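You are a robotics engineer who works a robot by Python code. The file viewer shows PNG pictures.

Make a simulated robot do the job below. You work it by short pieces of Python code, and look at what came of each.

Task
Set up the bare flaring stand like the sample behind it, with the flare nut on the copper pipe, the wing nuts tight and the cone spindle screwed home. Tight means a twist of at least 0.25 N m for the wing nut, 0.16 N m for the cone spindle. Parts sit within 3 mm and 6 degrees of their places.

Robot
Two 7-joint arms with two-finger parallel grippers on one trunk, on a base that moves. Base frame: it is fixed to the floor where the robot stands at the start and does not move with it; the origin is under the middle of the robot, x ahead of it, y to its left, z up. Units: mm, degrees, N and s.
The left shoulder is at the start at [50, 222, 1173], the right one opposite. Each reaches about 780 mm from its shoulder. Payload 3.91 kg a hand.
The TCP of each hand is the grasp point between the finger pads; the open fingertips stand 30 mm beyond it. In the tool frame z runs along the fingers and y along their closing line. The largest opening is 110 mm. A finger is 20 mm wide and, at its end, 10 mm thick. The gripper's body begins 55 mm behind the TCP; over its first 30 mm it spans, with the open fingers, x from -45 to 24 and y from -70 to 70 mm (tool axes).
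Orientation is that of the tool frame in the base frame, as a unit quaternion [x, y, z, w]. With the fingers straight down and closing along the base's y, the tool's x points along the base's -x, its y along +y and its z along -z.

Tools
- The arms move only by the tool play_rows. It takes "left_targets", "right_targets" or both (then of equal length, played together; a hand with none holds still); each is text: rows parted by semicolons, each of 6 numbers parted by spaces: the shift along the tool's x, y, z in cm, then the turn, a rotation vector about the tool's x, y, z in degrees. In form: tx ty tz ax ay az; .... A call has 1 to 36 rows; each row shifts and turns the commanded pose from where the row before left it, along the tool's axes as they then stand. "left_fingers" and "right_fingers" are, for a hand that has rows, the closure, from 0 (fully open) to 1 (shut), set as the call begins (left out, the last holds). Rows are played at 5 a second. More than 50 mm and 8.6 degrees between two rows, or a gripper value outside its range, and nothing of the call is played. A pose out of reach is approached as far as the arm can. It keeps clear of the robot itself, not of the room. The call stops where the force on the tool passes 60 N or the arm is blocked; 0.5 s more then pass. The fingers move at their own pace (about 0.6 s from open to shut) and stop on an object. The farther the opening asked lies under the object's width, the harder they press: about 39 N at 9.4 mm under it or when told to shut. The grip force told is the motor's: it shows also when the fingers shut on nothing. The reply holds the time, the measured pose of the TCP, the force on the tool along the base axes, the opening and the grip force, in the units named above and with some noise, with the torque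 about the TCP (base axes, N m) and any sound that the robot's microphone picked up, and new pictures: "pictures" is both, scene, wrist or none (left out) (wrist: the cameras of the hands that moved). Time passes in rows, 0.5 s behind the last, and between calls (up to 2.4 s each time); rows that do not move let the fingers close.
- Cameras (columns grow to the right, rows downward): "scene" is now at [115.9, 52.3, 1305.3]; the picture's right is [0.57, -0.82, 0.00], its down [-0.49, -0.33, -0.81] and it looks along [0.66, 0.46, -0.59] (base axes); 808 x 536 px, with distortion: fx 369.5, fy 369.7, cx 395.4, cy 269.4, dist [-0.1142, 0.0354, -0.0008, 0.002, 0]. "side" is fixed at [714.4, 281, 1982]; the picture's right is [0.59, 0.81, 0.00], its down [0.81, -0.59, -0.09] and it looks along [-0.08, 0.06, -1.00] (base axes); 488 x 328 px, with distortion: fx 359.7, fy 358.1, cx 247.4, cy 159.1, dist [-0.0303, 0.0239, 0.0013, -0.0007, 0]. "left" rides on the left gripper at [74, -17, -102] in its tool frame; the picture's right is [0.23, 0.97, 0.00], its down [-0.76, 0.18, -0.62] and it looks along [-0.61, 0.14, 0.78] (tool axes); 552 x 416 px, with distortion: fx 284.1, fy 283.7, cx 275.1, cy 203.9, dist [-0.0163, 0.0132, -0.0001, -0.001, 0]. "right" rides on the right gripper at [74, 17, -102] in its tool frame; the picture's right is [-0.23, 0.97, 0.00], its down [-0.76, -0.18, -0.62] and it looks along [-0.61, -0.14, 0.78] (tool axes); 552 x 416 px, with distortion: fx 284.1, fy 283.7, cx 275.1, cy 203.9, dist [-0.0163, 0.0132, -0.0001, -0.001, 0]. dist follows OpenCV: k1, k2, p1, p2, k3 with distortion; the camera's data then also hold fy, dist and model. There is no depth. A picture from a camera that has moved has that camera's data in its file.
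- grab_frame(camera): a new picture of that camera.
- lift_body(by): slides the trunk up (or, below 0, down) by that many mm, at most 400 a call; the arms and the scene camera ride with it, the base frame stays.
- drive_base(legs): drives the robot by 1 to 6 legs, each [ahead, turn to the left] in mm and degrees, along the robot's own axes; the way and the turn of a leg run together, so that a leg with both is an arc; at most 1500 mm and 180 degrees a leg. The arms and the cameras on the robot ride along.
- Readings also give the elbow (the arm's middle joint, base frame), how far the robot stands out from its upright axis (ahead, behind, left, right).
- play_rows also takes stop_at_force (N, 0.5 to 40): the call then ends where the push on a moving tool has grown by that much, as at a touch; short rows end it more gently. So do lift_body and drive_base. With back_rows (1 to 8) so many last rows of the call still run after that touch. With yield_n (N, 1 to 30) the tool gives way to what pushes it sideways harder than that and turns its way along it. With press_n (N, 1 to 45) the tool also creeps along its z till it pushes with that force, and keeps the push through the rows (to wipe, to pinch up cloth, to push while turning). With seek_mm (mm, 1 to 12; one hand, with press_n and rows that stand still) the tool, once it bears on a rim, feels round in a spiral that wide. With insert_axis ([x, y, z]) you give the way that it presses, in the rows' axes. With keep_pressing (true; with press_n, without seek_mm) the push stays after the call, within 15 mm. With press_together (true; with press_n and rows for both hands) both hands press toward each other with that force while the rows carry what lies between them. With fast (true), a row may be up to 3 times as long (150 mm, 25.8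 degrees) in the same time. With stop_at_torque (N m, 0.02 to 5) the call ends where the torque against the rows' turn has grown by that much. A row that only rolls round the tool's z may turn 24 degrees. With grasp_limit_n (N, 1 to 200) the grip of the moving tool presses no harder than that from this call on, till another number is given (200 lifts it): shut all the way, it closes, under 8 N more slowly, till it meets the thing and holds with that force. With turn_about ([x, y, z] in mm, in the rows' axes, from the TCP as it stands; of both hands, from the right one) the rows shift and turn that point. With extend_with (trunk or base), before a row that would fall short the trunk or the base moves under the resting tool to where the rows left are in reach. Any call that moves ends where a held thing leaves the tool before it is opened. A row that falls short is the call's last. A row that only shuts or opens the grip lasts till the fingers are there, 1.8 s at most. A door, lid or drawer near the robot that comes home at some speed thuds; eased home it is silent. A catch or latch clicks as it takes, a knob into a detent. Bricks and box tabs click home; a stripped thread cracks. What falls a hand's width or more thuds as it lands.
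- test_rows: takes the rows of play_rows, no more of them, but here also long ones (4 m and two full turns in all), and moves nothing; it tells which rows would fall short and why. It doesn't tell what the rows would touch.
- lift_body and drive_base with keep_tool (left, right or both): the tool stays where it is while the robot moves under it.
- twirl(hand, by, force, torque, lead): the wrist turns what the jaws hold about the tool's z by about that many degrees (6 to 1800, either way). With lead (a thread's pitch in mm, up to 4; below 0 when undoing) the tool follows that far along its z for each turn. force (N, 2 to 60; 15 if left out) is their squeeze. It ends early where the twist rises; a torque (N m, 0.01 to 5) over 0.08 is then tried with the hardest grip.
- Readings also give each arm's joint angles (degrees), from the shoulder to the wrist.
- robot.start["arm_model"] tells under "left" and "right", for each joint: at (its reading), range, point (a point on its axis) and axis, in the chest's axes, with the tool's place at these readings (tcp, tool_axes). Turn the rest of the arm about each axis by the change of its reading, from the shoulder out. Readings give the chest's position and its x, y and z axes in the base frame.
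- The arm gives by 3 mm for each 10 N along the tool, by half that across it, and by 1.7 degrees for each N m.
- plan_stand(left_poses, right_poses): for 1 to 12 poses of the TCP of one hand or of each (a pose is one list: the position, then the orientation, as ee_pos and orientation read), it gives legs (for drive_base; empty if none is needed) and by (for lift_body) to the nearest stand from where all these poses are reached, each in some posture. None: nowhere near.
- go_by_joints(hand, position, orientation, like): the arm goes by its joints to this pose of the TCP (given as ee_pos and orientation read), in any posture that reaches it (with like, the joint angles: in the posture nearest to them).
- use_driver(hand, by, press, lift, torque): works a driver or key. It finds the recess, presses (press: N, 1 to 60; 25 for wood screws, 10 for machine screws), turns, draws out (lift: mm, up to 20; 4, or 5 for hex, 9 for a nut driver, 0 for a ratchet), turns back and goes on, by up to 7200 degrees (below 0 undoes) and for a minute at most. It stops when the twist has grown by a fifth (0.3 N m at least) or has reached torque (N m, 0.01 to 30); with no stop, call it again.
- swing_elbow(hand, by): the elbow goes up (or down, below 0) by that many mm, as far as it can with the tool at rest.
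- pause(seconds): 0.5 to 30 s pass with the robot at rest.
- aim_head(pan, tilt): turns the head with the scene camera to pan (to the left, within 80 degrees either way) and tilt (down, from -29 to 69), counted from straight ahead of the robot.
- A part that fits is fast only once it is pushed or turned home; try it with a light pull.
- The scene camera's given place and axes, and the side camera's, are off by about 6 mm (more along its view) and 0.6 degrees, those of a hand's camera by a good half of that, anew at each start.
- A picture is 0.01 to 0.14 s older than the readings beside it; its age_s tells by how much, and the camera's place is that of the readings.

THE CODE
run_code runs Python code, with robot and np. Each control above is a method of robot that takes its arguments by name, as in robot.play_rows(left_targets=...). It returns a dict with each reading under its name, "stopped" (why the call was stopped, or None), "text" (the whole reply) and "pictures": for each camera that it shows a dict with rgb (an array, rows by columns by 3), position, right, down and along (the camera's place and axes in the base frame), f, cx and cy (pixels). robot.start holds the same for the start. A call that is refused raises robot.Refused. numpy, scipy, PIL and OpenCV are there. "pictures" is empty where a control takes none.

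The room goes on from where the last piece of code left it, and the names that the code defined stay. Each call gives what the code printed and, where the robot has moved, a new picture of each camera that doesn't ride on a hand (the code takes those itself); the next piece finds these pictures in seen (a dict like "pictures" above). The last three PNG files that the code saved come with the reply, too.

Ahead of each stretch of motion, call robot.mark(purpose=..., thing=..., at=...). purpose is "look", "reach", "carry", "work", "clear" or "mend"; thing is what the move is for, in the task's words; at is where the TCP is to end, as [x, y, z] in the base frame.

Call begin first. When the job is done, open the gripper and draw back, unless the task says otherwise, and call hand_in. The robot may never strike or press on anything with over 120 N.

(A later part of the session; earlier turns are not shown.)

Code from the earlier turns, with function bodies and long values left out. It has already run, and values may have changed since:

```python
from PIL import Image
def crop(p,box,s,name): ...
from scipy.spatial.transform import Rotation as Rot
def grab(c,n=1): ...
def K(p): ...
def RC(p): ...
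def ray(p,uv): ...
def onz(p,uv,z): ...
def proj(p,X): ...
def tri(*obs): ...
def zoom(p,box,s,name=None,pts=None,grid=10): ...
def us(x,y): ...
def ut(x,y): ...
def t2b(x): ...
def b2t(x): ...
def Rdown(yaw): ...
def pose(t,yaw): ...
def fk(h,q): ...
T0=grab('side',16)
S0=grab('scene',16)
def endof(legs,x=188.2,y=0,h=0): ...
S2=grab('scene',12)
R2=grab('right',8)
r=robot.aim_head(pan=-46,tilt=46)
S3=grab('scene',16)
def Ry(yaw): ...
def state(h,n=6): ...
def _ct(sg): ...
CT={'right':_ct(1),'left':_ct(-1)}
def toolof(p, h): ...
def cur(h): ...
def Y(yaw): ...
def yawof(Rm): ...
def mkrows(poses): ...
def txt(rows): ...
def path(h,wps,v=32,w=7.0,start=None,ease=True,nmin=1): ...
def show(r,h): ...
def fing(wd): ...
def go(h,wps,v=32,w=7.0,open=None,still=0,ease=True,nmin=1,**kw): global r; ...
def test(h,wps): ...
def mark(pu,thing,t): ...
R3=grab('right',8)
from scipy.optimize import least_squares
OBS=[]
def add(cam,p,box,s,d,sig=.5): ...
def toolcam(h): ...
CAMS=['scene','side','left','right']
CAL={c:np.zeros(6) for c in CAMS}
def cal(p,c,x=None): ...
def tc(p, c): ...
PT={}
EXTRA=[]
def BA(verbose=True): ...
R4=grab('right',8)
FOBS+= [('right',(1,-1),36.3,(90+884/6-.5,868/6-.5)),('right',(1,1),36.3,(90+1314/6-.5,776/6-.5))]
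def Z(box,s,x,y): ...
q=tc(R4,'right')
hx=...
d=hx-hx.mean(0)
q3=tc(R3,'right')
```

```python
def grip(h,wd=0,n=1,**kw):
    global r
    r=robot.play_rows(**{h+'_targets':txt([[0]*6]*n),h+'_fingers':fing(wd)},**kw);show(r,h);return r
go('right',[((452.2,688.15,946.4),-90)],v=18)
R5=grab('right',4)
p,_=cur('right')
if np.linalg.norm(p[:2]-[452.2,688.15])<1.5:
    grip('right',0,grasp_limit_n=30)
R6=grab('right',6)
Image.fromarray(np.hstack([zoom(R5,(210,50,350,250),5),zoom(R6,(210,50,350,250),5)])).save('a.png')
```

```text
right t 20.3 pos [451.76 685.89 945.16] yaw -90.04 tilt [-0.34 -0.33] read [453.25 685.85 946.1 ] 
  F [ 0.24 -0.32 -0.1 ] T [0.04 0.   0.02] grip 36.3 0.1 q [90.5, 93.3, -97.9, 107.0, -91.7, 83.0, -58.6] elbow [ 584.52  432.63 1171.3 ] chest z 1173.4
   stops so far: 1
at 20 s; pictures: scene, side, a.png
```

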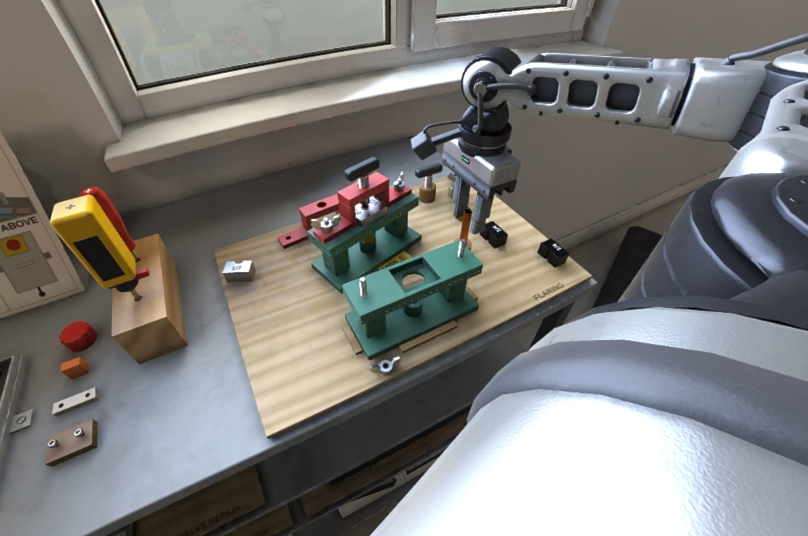

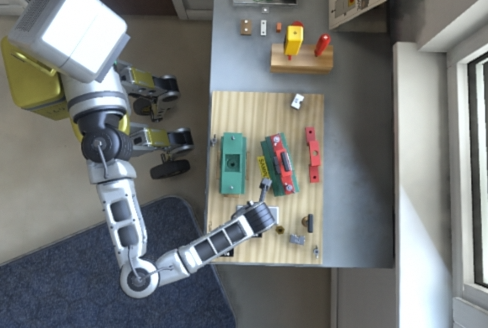

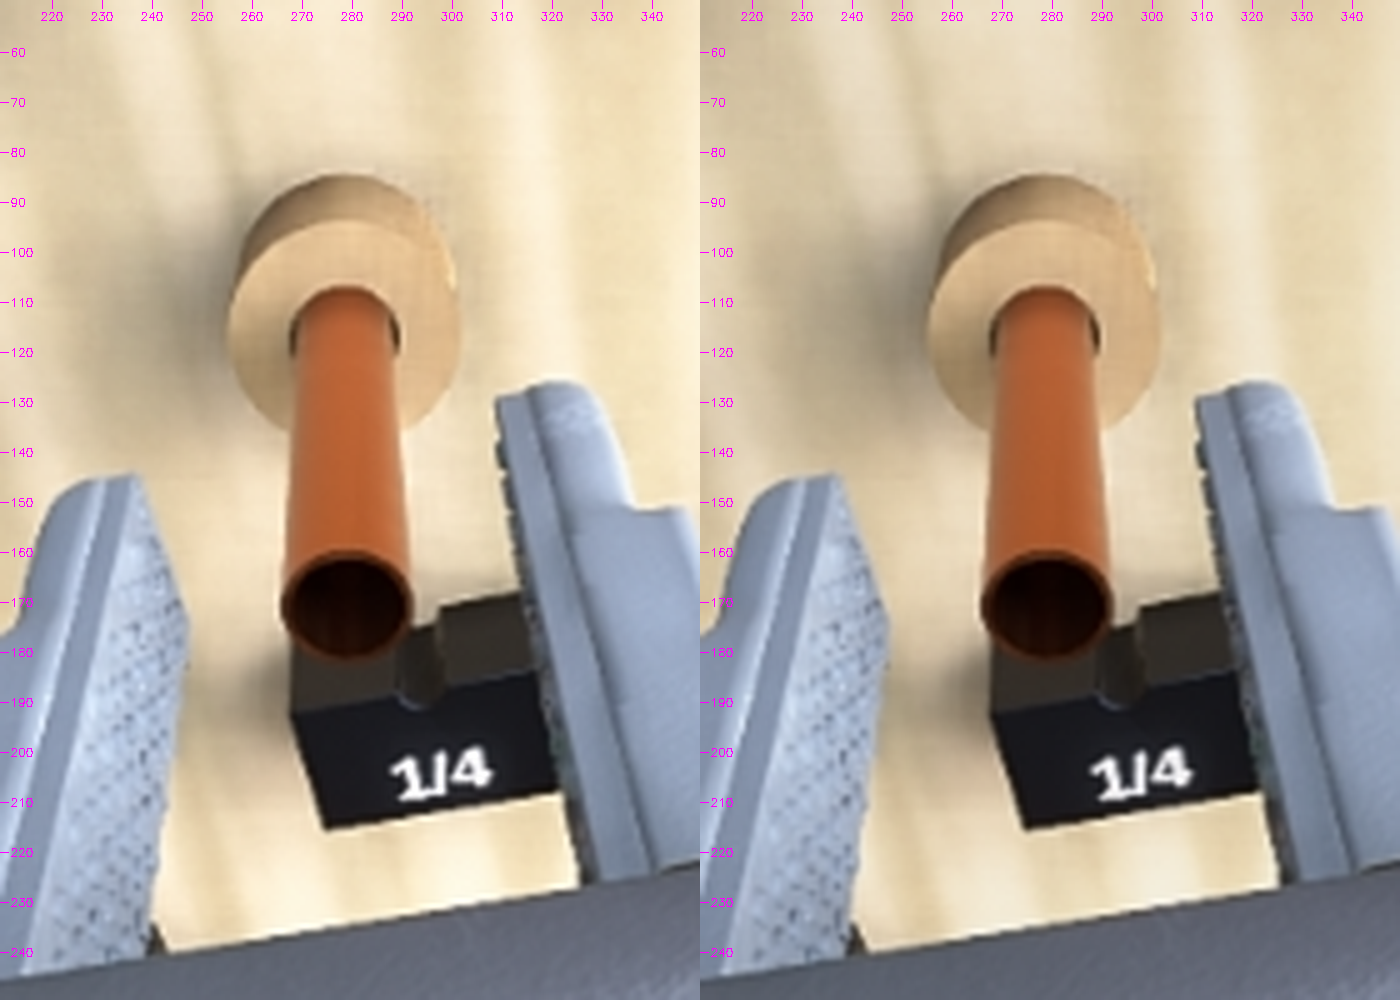

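```python
def compose(c,a,b):  # apply relative motion a->b to c
    return c[0]+c[1]@a[1].T@(b[0]-a[0]), c[1]@a[1].T@b[1]
c=(np.array([335,600,1060.]),Y(-90))
for pic,tg,nx in [(R3,(451.6,688.4,985),R4),(R4,(452.2,688.15,946.4),R5)]:
    c=compose(c,toolof(pic,'right'),(np.array(tg),Y(-90)));m=toolof(nx,'right')
    print(c[0],yawof(c[1]),np.degrees(c[1][:2,2]),'err',m[0]-c[0])
CMD={'right':c,'left':cur('left')}
q=tc(R5,'right');print(proj(q,PT['pipe']),Z((210,50),5,347,605),onz(q,Z((210,50),5,347,605),PT['pipe'][2]))
print(tri((q,Z((210,50),5,347,605)),(tc(R4,'right'),Z((90,0),6,1123,808)),(tc(R3,'right'),Z((160,0),6,1355,1143))))
print(tri((q,Z((210,50),5,345,338)),(tc(R4,'right'),Z((90,0),6,1120,580)),(tc(R3,'right'),Z((160,0),6,1252,945))))
print(cur('right')[0])
```

```text
[450.81 685.76 985.98] -89.71651658563458 [ 0.19 -0.21] err [0.66 1.86 1.35]
[451.43 686.08 945.05] -90.16996988490504 [-0.16 -0.29] err [ 0.33 -0.19  0.11]
[[280.92 171.95]] (278.9, 170.5) [450.97 687.39 934.38]
(array([450.97, 687.95, 935.23]), [0.6432294633534548, 0.6775977136297566, 0.34085167589675414])
(array([451.04, 687.84, 869.04]), [0.6115083055826787, 0.5993844169973916, 0.38452206973620295])
[451.76 685.89 945.16]
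at 20 s; pictures: none, as the robot has not moved
```

```python
LOG=[]
def play(h,rows,open=None,**kw):
    global r
    a={h+'_targets':txt(rows)}
    if open is not None: a[h+'_fingers']=fing(open)
    r=robot.play_rows(**a,**kw)
    p,Rm=CMD[h]
    for w_ in rows:
        p=p+Rm@np.array(w_[:3])*10;Rm=Rm@Rot.from_rotvec(w_[3:],degrees=True).as_matrix()
    m=cur(h);print('err vs cmd',m[0]-p,'rot',Rot.from_matrix(m[1]@Rm.T).as_rotvec(degrees=True),'rows',len(rows))
    CMD[h]=m if (r['stopped'] or 'press_n' in kw or 'yield_n' in kw) else (p,Rm)
    LOG.append((h,(p,Rm),m,r));show(r,h);return r
def go(h,wps,v=32,w=7.0,open=None,still=0,ease=True,nmin=1,**kw):
    return play(h,path(h,wps,v,w,start=CMD[h],ease=ease,nmin=nmin)+[[0]*6]*still,open,**kw)
def by(h,d,dR=None,**kw):   # relative move in table axes
    p,Rm=CMD[h]
    if dR is not None: Rm=Rot.from_rotvec(dR,degrees=True).as_matrix()@Rm
    return go(h,[(p+np.array(d,float),Rm)],**kw)
def grip(h,wd=0,n=1,**kw): return play(h,[[0]*6]*n,wd,**kw)
by('right',(-0.5,1.4,0),dR=(0.3,-0.2,0),open=0,still=4,grasp_limit_n=30)
R6=grab('right',6)
Image.fromarray(np.hstack([zoom(R5,(210,50,350,250),5),zoom(R6,(210,50,350,250),5)])).save('a.png')
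```

```text
err vs cmd [ 1.89  1.12 -0.04] rot [0.08 0.25 0.07] rows 5
right t 21.8 pos [452.82 688.6  945.  ] yaw -90.10 tilt [-0.21  0.09] read [451.2  688.18 945.8 ] 
  F [-0.68  0.23  0.2 ] T [-0.03  0.02 -0.03] grip 11.2 24.3 q [90.4, 93.1, -97.8, 107.0, -92.2, 82.8, -58.4] elbow [ 583.19  433.38 1168.7 ] chest z 1173.4
   stops so far: 1
at 22 s; pictures: scene, side, a.png
```

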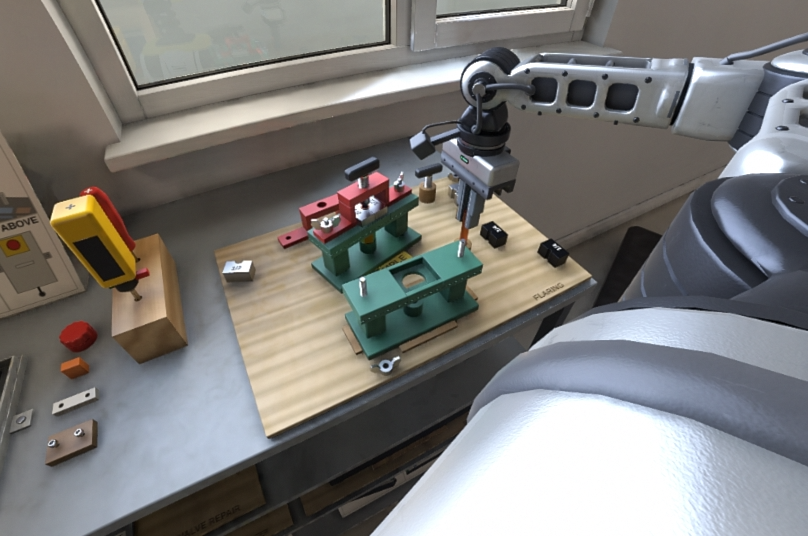

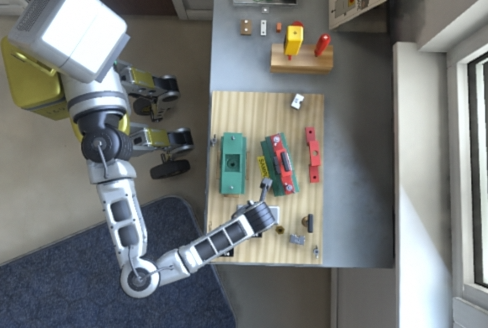

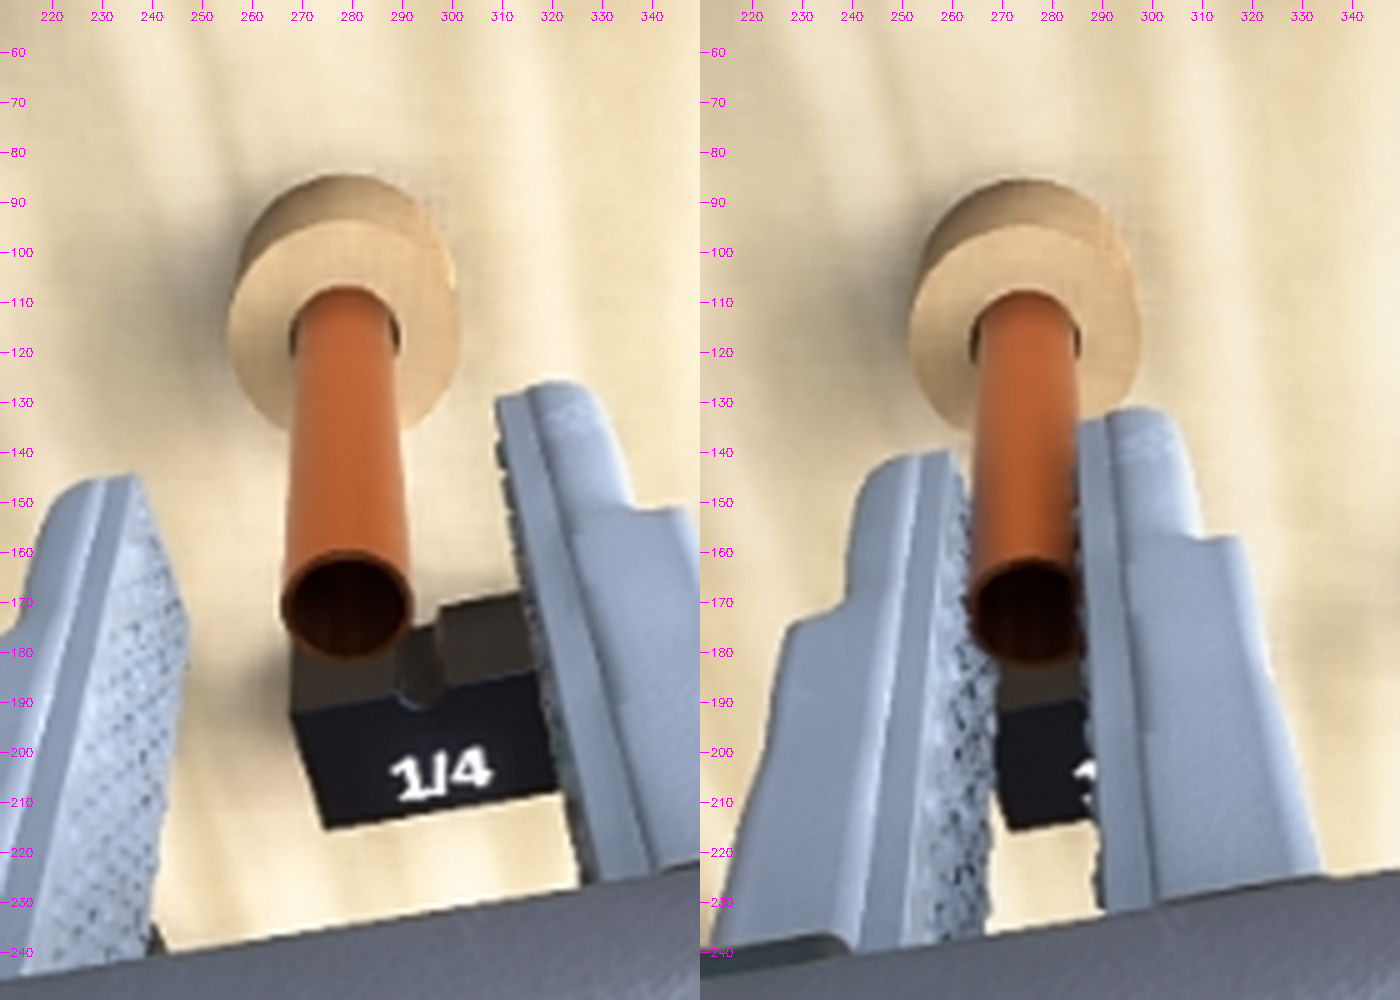

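```python
mark('carry','copper pipe',(311.4,613.8,958))
p0=CMD['right'][0]
go('right',[((p0[0],p0[1],985),None),((425,674,1052),-90),((335,626,1056),-90),((311.0,613.3,1040),-90)],v=30,still=1)
R7=grab('right',8);S7=grab('scene',12)
q=tc(R7,'right')
zoom(R7,(180,20,400,220),6,'a.png',pts=proj(q,[PT[k] for k in ['SK','SR','TFR','TNR','PNL','PFL','PNR','PFR']]))
zoom(S7,(340,140,500,330),6,'b.png')
```

```text
err vs cmd [1.88 0.51 1.55] rot [ 0.13  0.01 -0.07] rows 11
right t 24.1 pos [ 312.88  613.81 1041.55] yaw -90.07 tilt [-0.01  0.13] read [ 313.2   614.56 1041.3 ] 
  F [-0.4  0.2  0.2] T [-0.01  0.01  0.  ] grip 11.3 25.6 q [105.1, 83.2, -92.6, 131.2, -80.5, 98.1, -23.9] elbow [ 564.11  478.61 1187.5 ] chest z 1173.6
   stops so far: 1
at 24 s; pictures: scene, side, a.png, b.png
```

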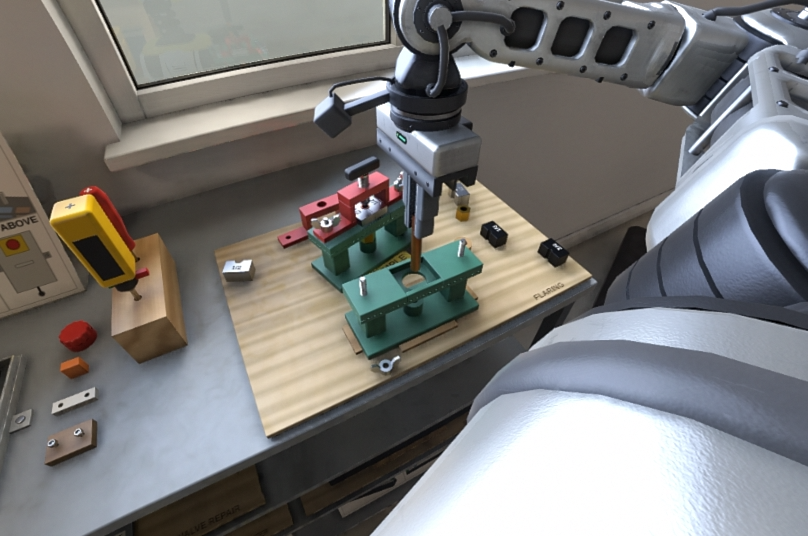

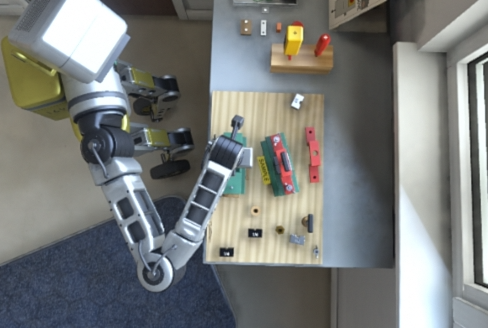

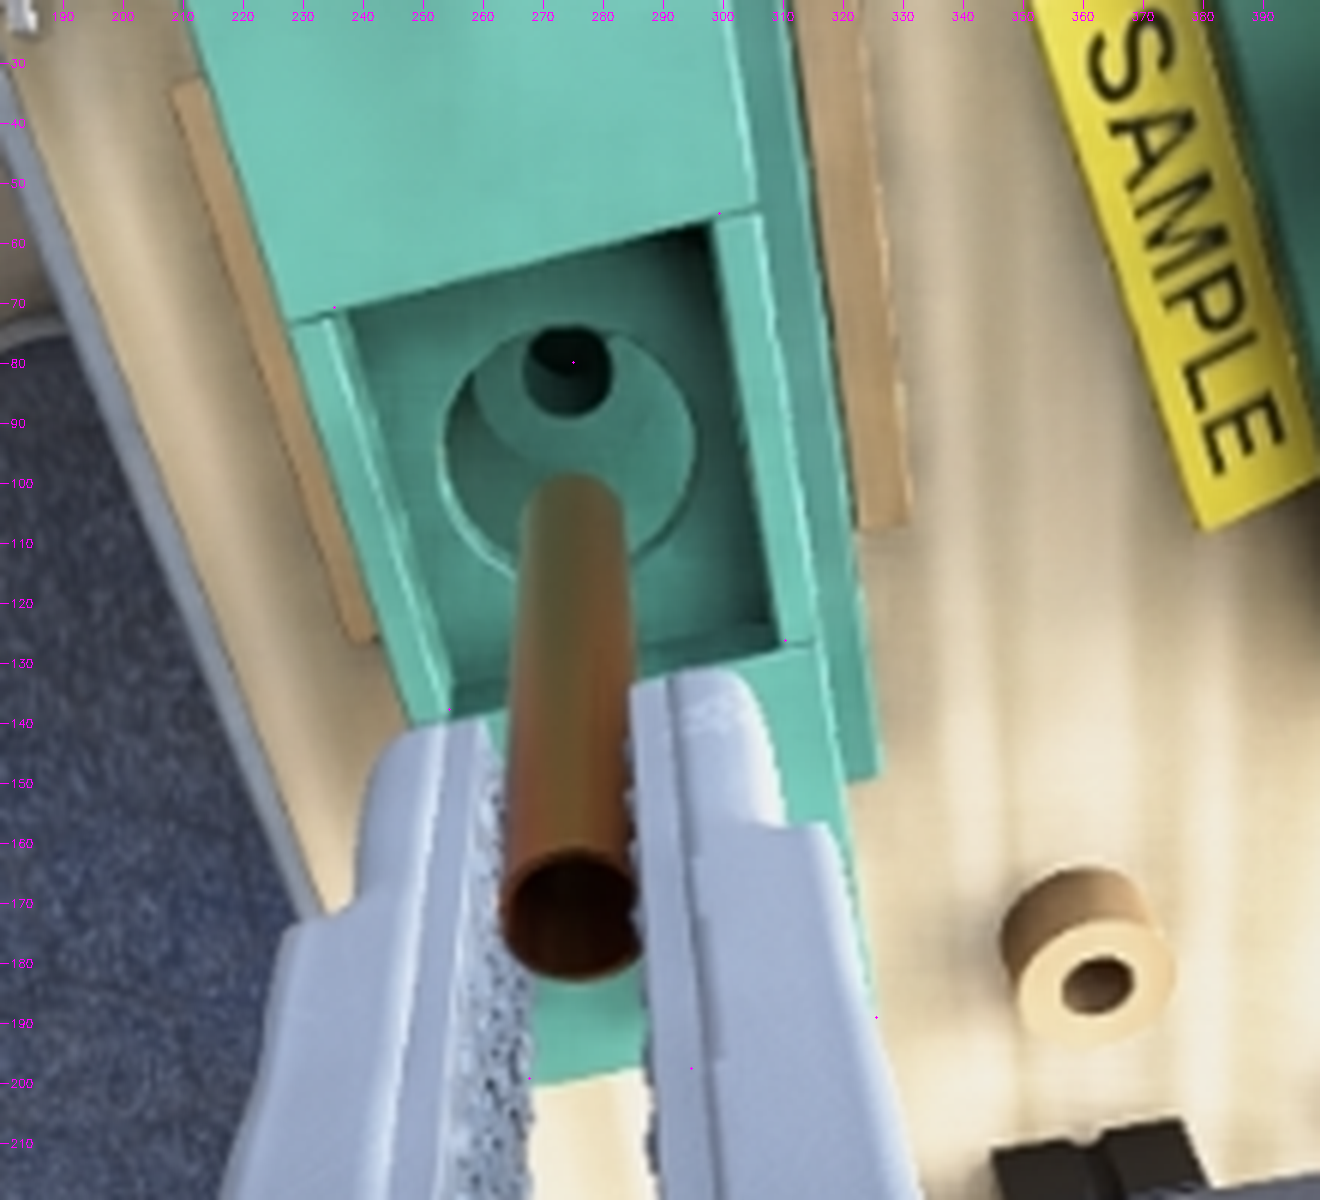

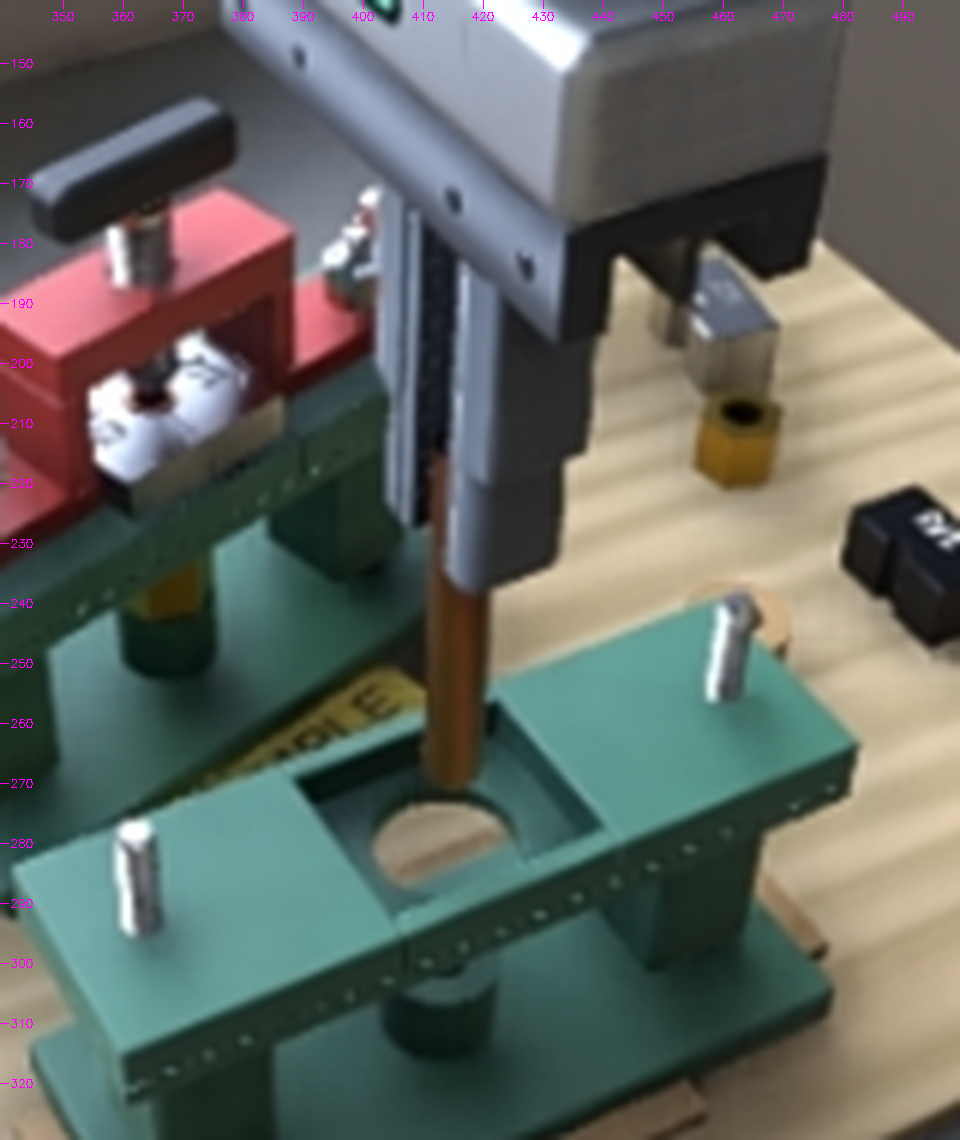

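```python
def fix(p,c,box,s,d,sp=1.0,sr=.15,more=()):
    q0=tc(p,c);X=[PT[k] for k in d]+[m[0] for m in more];uv=np.array([Z(box,s,*a) for a in d.values()]+[m[1] for m in more])
    f=lambda x:np.r_[((proj(cal(q0,c,x),X)-uv)/.35).ravel(),x/np.array([sp]*3+[sr]*3)]
    o=least_squares(f,np.zeros(6));q=cal(q0,c,o.x);print('fix',c,o.x,'rms %.2f'%np.sqrt(((proj(q,X)-uv)**2).mean()));return q
def handof(q,h):  # tool pose from a calibrated table-frame camera
    k=cal(toolcam(h),h);Rt=RC(q)@RC(k).T;return q['position']-Rt@k['position'],Rt
def circ(c,rad,n=48): 
    a=np.linspace(0,2*np.pi,n,endpoint=False);return np.array(c)+rad*np.c_[np.cos(a),np.sin(a),0*a]
q=fix(R7,'right',(180,20),6,dict(PNL=(329,315),PFL=(713,222),PFR=(783,650),PNR=(448,716),SK=(568,369)))
hp,hR=handof(q,'right');print(hp,yawof(hR),np.degrees(hR[:2,2]))
qs=fix(S7,'scene',(340,140),6,dict(TNL=(127,1060),TFL=(13,869),TNR=(859,743),PFL=(296,778),PFR=(499,703),PNR=(604,829),SL=(135,832),SR=(735,603)))
top=onz(q,Z((180,20),6,578,915),hp[2]-11);print('top',top)
print(tri((q,Z((180,20),6,573,527)),(qs,Z((340,140),6,450,772))))
B=tri((q,Z((180,20),6,573,527)),(qs,Z((340,140),6,450,772)))[0]
pts=np.vstack([circ(B,6.35),circ(top,6.35),circ(PT['SK'],6.85)])
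Image.fromarray(np.hstack([zoom(R7,(240,60,310,190),8,pts=proj(q,pts)),zoom(S7,(380,190,450,320),8,pts=proj(qs,pts))])).save('a.png')
```

```text
fix right [ 0.39 -0.72  0.07  0.06  0.03  0.06] rms 0.27
[ 312.37  614.4  1040.97] -90.09821570157577 [-0.06  0.2 ]
fix scene [-0.21 -0.08 -0.44  0.05  0.02  0.07] rms 0.37
top [ 312.27  614.35 1029.97]
(array([312.07, 614.06, 943.59]), [0.4042613388884157, 0.4042613388883578])
at 24 s; pictures: a.png
```

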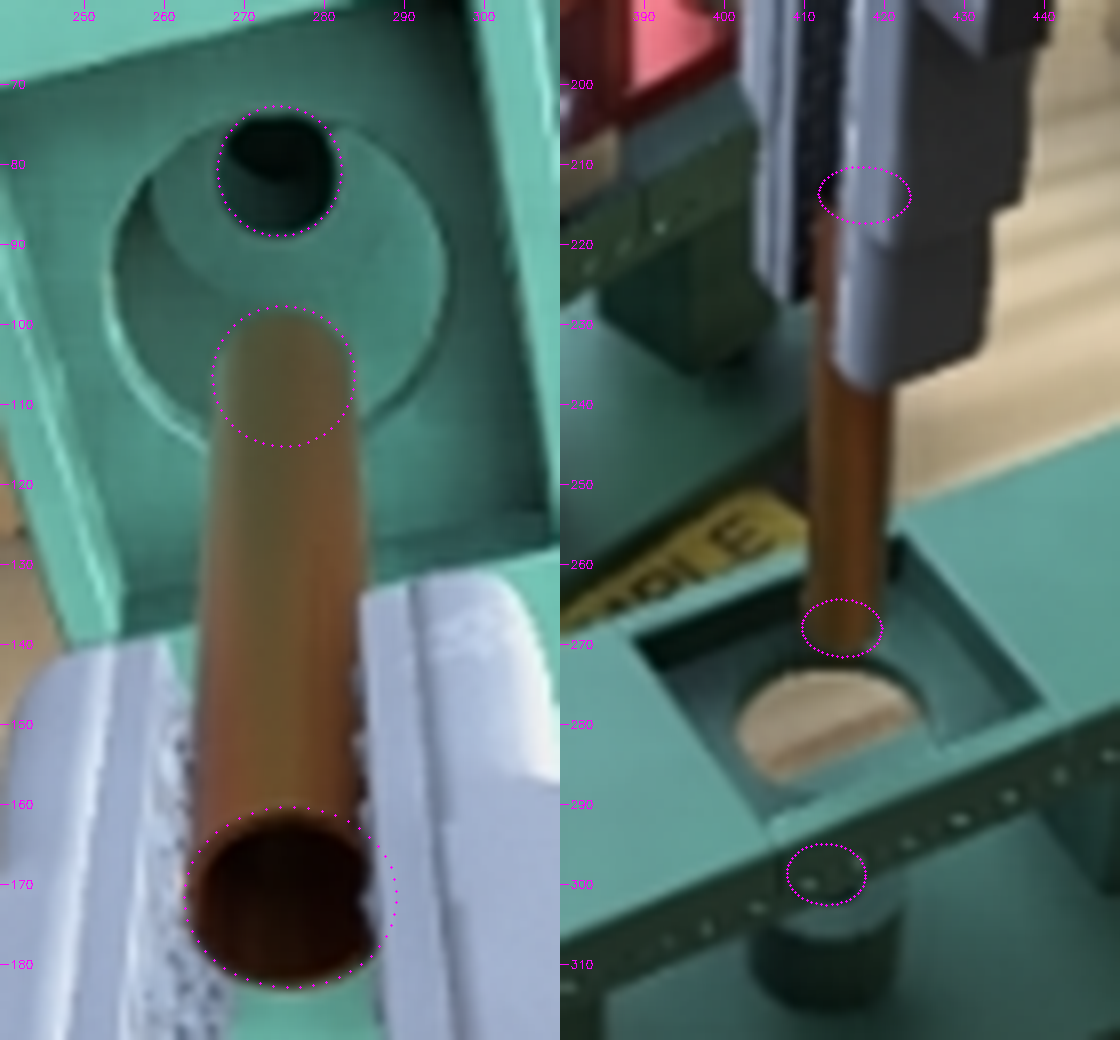

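```python
for z in [920,922,924]: print(z,onz(tc(R3,'right'),Z((160,0),6,738,328),z),onz(q,Z((180,20),6,568,459),z))
by('right',(-0.8,-0.4,-54),v=22)
R8=grab('right',4);S8=grab('scene',6)
by('right',(0,0,-35),v=5,ease=False,stop_at_force=4)
R9=grab('right',4);S9=grab('scene',6)
Image.fromarray(np.hstack([zoom(R8,(220,70,330,200),5),zoom(R9,(220,70,330,200),5)])).save('a.png')
Image.fromarray(np.hstack([zoom(S8,(360,220,470,330),6),zoom(S9,(360,220,470,330),6)])).save('b.png')
```

```text
920 [311.09 614.35 920.  ] [312.03 613.45 920.  ]
922 [310.7  614.39 922.  ] [311.4 613.6 922. ]
924 [310.32 614.43 924.  ] [310.77 613.75 924.  ]
err vs cmd [0.81 0.92 0.85] rot [ 0.09  0.18 -0.17] rows 4
right t 25.4 pos [311.01 613.82 986.85] yaw -90.17 tilt [-0.18  0.09] read [312.4  614.45 985.7 ] 
  F [ 1.1  -0.29 -0.6 ] T [-0.01  0.    0.02] grip 11.3 25.3 q [97.4, 84.1, -97.0, 132.5, -89.3, 89.6, -24.1] elbow [ 565.5   477.79 1176.8 ] chest z 1173.6
   stops so far: 1
err vs cmd [ 1.05  0.94 26.61] rot [ 0.1  -0.03 -0.07] rows 7
right t 26.6 pos [311.25 613.84 977.61] yaw -90.07 tilt [0.03 0.1 ] read [311.46 613.22 978.4 ] 
  F [ 0.41 -0.7  -0.7 ] T [-0.07 -0.06  0.  ] grip 11.3 25.1 q [95.9, 83.9, -97.6, 132.4, -90.8, 88.2, -23.9] elbow [ 565.68  479.69 1175.  ] chest z 1173.6
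   stops so far: 1 | stopped in row 4 (right hand): the force on the tool changed by as much as was asked; the commanded pose now lies on the row's line, as far along as the tool got
at 27 s; pictures: scene, side, a.png, b.png
```

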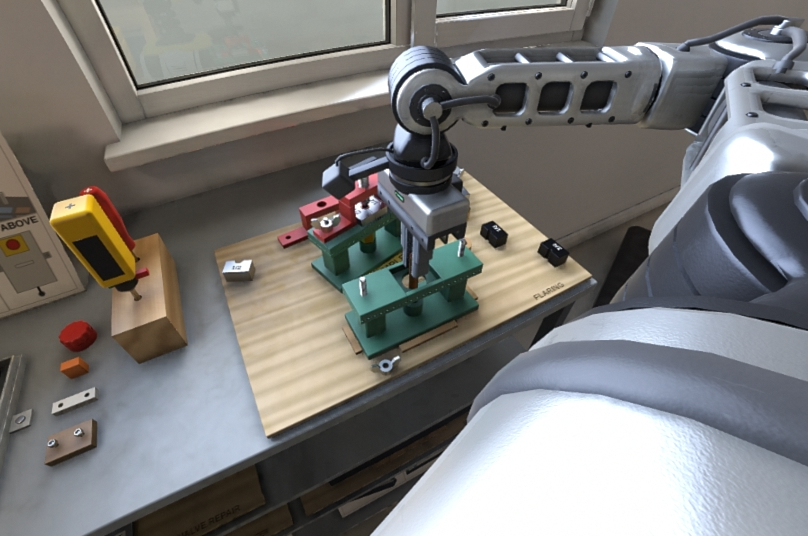

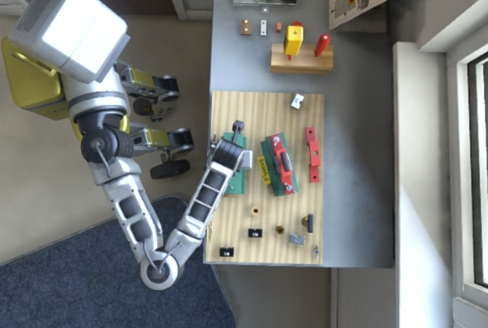

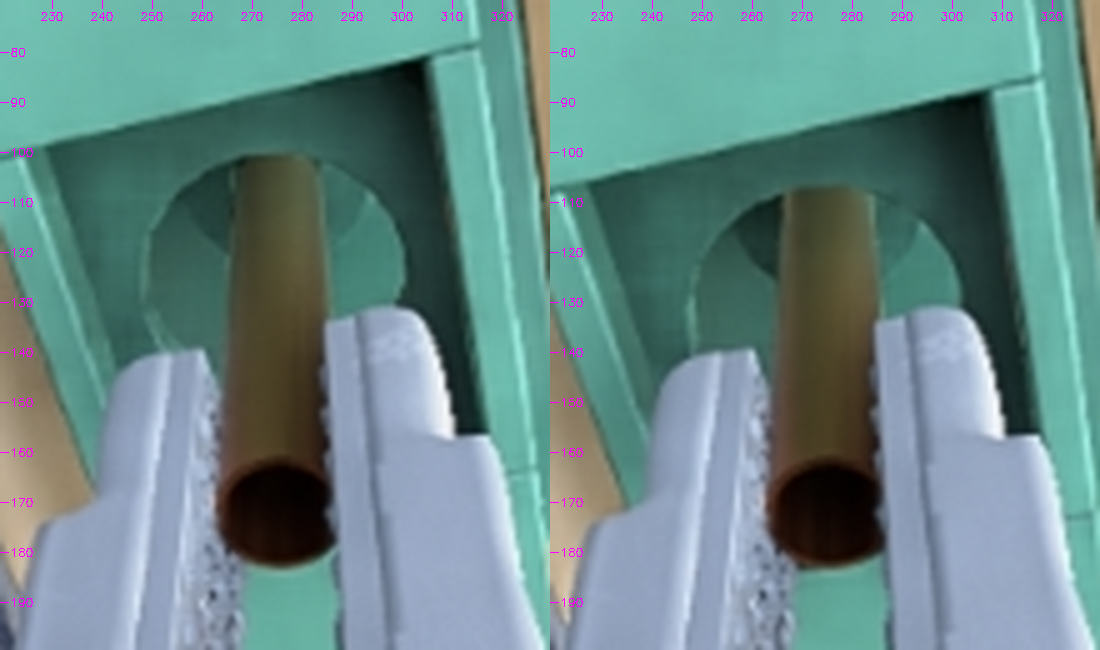

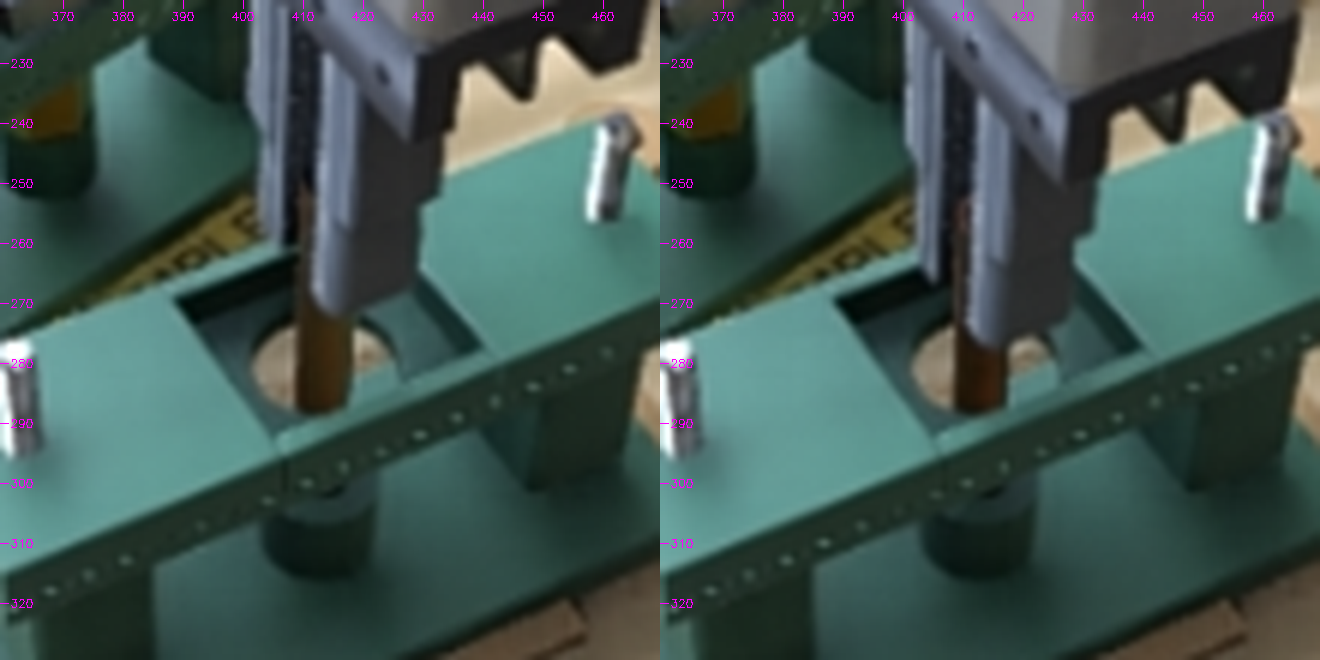

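```python
R9=grab('right',10);S9=grab('scene',20)
q=tc(R9,'right')
zoom(R9,(170,0,400,250),5,'a.png',pts=proj(q,[PT[k] for k in ['SK','SR','TFR','TNR','PNL','PFL','PNR','PFR']]))
Image.fromarray(np.hstack([zoom(S9,(395,265,435,320),14,pts=proj(qs,np.vstack([circ(PT['SK'],6.35),circ(PT['SK']+[0,0,40],6.35)]))),zoom(S9,(395,265,435,320),14),zoom(S3,(395,265,435,320),14)])).point(lambda v:min(255,int(255*(v/255)**.6))).save('b.png')
```

```text
at 27 s; pictures: a.png, b.png
```

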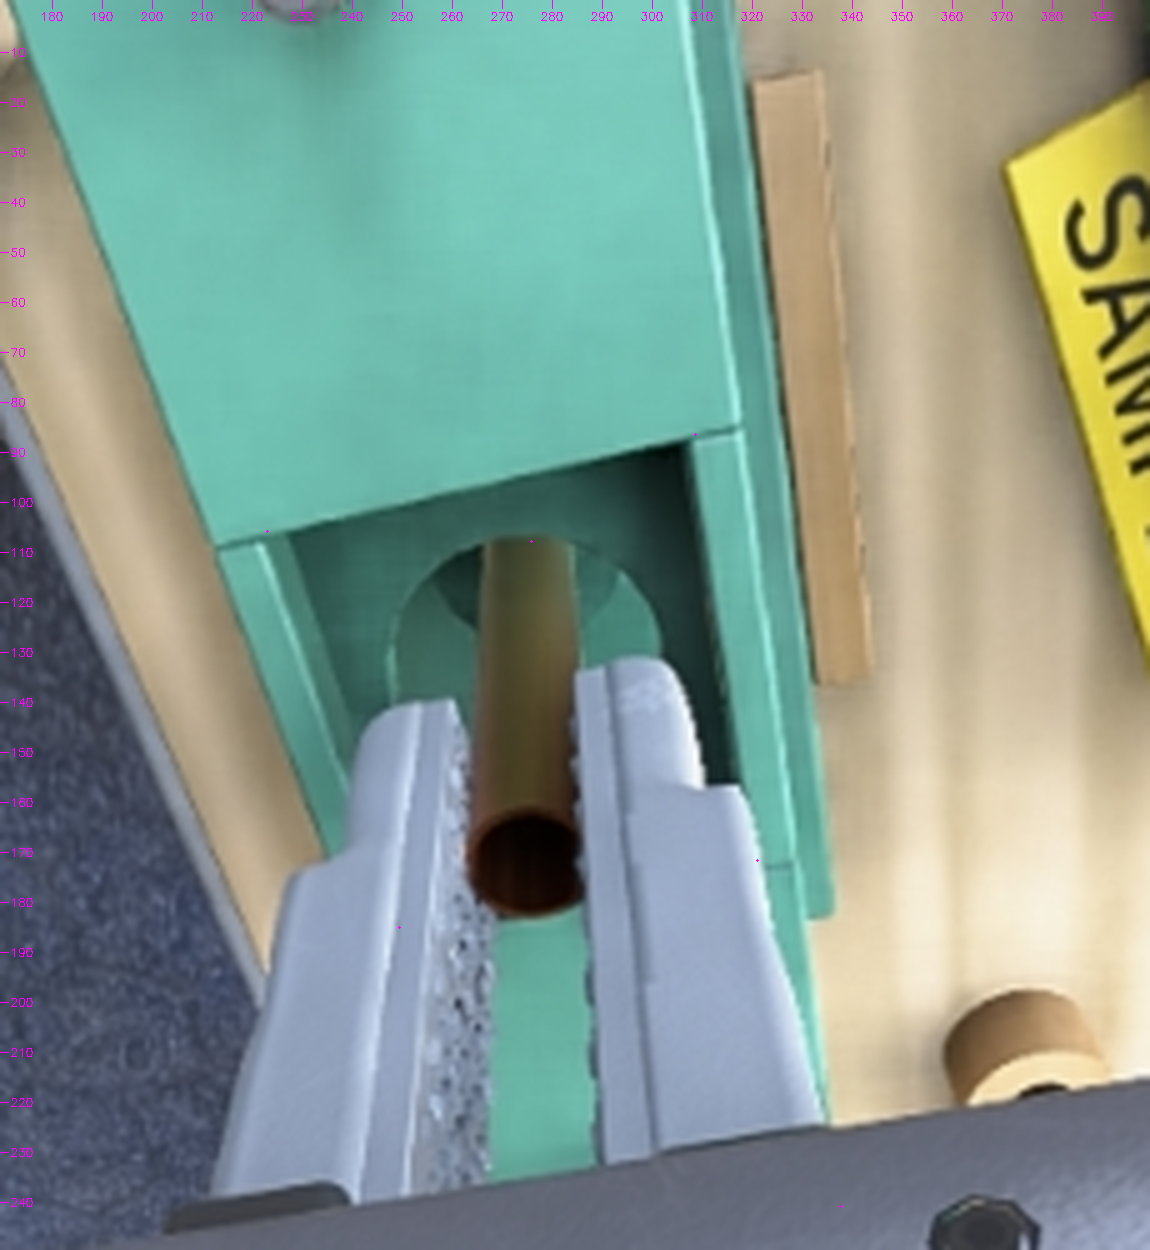

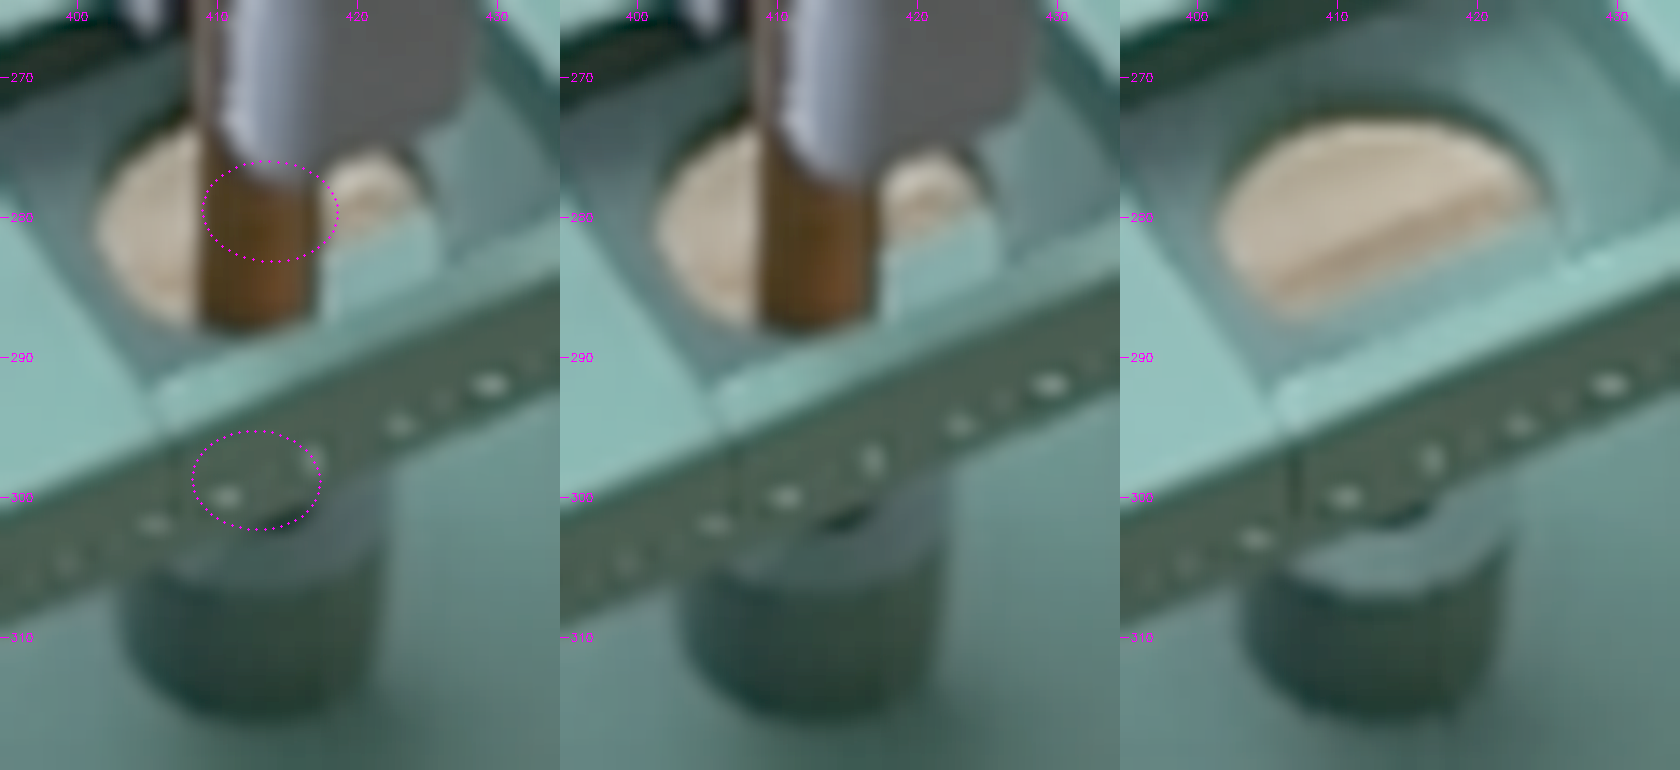

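```python
p0=CMD['right'][0]
go('right',[(p0+[1.1,-0.15,0.7],None),(p0+[1.1,-0.15,-26],None)],v=4,ease=False,stop_at_force=4) if False else None
R_=CMD['right'][1]
def rowsd(h,ds): return [list(CMD[h][1].T@np.array(d,float)/10)+[0,0,0] for d in ds]
play('right',rowsd('right',[(1.1,-0.15,0.8),(0,0,-1.5),(0,0,-2.5)]+[(0,0,-4.6)]*5),stop_at_force=4)
R10=grab('right',6);S10=grab('scene',10)
zoom(R10,(170,0,400,250),4,'a.png')
zoom(S10,(360,220,470,330),7,'b.png')
```

```text
err vs cmd [-1.32  0.78  5.71] rot [ 0.16  0.11 -0.01] rows 8
right t 28.8 pos [311.04 614.47 957.13] yaw -90.08 tilt [-0.07  0.25] read [312.05 613.43 957.7 ] 
  F [0.02 0.14 1.4 ] T [ 0.   -0.04  0.02] grip 11.3 25.3 q [92.8, 83.8, -99.0, 132.3, -94.1, 85.1, -23.8] elbow [ 564.76  479.24 1170.3 ] chest z 1173.5
   stops so far: 1 | stopped in row 8 (right hand): the force on the tool changed by as much as was asked; the commanded pose now lies on the row's line, as far along as the tool got
at 29 s; pictures: scene, side, a.png, b.png
```

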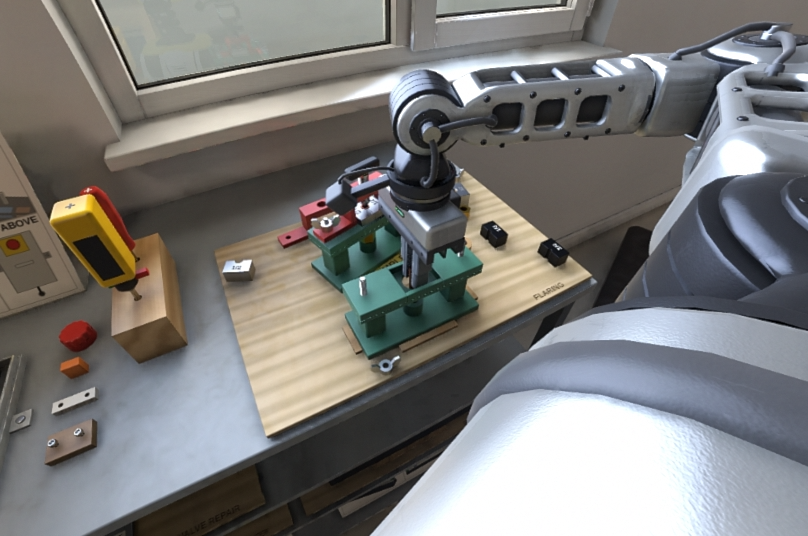

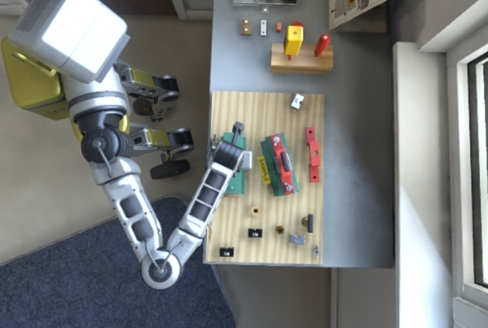

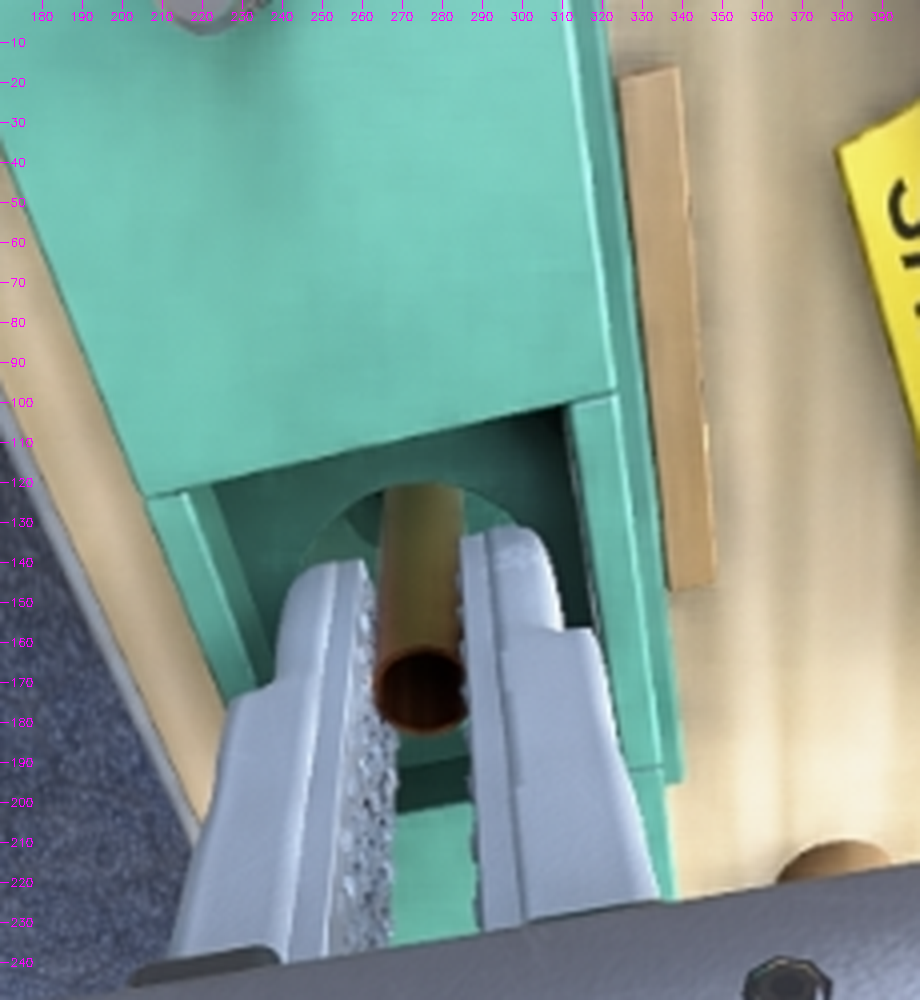

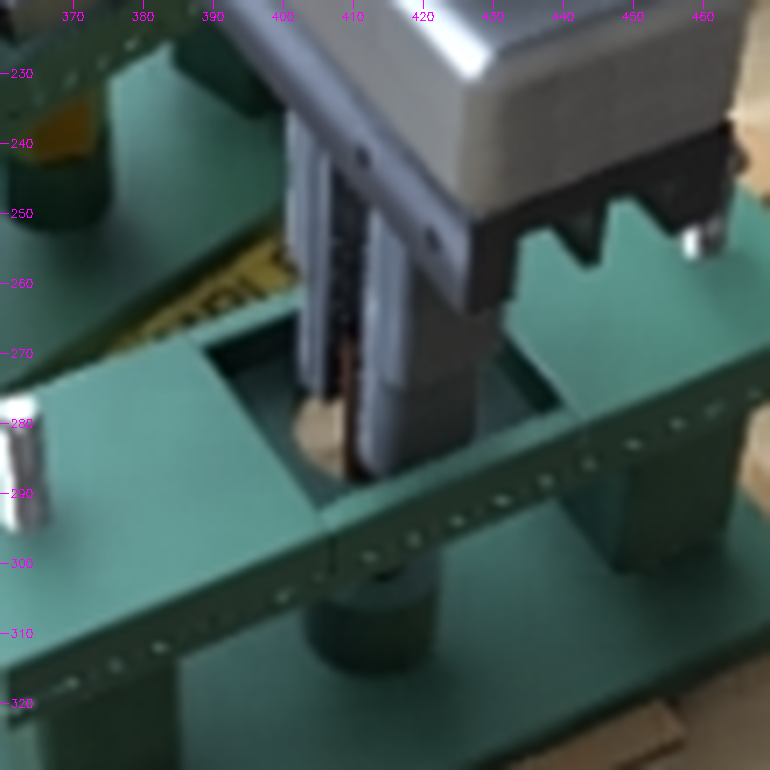

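```python
mark('clear','copper pipe',(311.4,613.8,990))
grip('right',19)
mark('reach','flare nut',(509.7,764.3,890))
p0=CMD['right'][0]
go('right',[((p0[0],p0[1],988),None)],v=20,ease=False)
R11=grab('right',6);S11=grab('scene',10)
go('right',[((360,650,1012),-80),((480,742,995),-56),((509.7,764.3,922),-49)],v=32,open=34,still=1)
R12=grab('right',8);S12=grab('scene',12)
q=tc(R12,'right')
zoom(R11,(170,0,400,250),5,'a.png')
zoom(R12,(170,20,480,250),4.5,'b.png',pts=proj(q,[PT[k] for k in ['nut','wn2','dR1','dR2','dR3','dR4']]))
zoom(S12,(300,150,500,330),6,'c.png')
```

```text
err vs cmd [-1.16  0.02  0.66] rot [-0.2  -0.    0.01] rows 1
right t 29.4 pos [309.88 614.49 957.79] yaw -90.06 tilt [-0.07  0.05] read [310.25 613.81 955.8 ] 
  F [1.38 0.18 0.3 ] T [-0.01  0.   -0.02] grip 19.2 0.2 q [92.8, 83.6, -98.9, 132.1, -94.0, 85.1, -23.7] elbow [ 565.72  479.97 1172.1 ] chest z 1173.6
   stops so far: 1
err vs cmd [ 2.35 -1.78  2.1 ] rot [-0.06 -0.04 -0.01] rows 2
right t 30.2 pos [313.38 612.69 990.1 ] yaw -90.09 tilt [-0.03  0.19] read [313.58 613.09 989.6 ] 
  F [0.27 0.46 1.2 ] T [-0.03  0.    0.  ] grip 19.2 0.0 q [96.0, 84.6, -94.9, 132.8, -89.0, 90.2, -24.2] elbow [ 564.55  472.78 1174.4 ] chest z 1173.6
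   stops so far: 1
err vs cmd [-0.43  1.45  0.64] rot [-0.29 -0.01 -0.24] rows 12
right t 32.9 pos [509.28 765.76 922.75] yaw -49.25 tilt [ 0.02 -0.28] read [510.02 764.96 922.6 ] 
  F [ 0.73 -0.45  0.  ] T [-0.01 -0.01  0.02] grip 34.1 0.0 q [83.6, 81.8, -94.1, 78.9, -88.9, 79.9, -116.3] elbow [ 561.48  488.44 1165.3 ] chest z 1173.6
   stops so far: 1
at 33 s; pictures: scene, side, a.png, b.png, c.png
```

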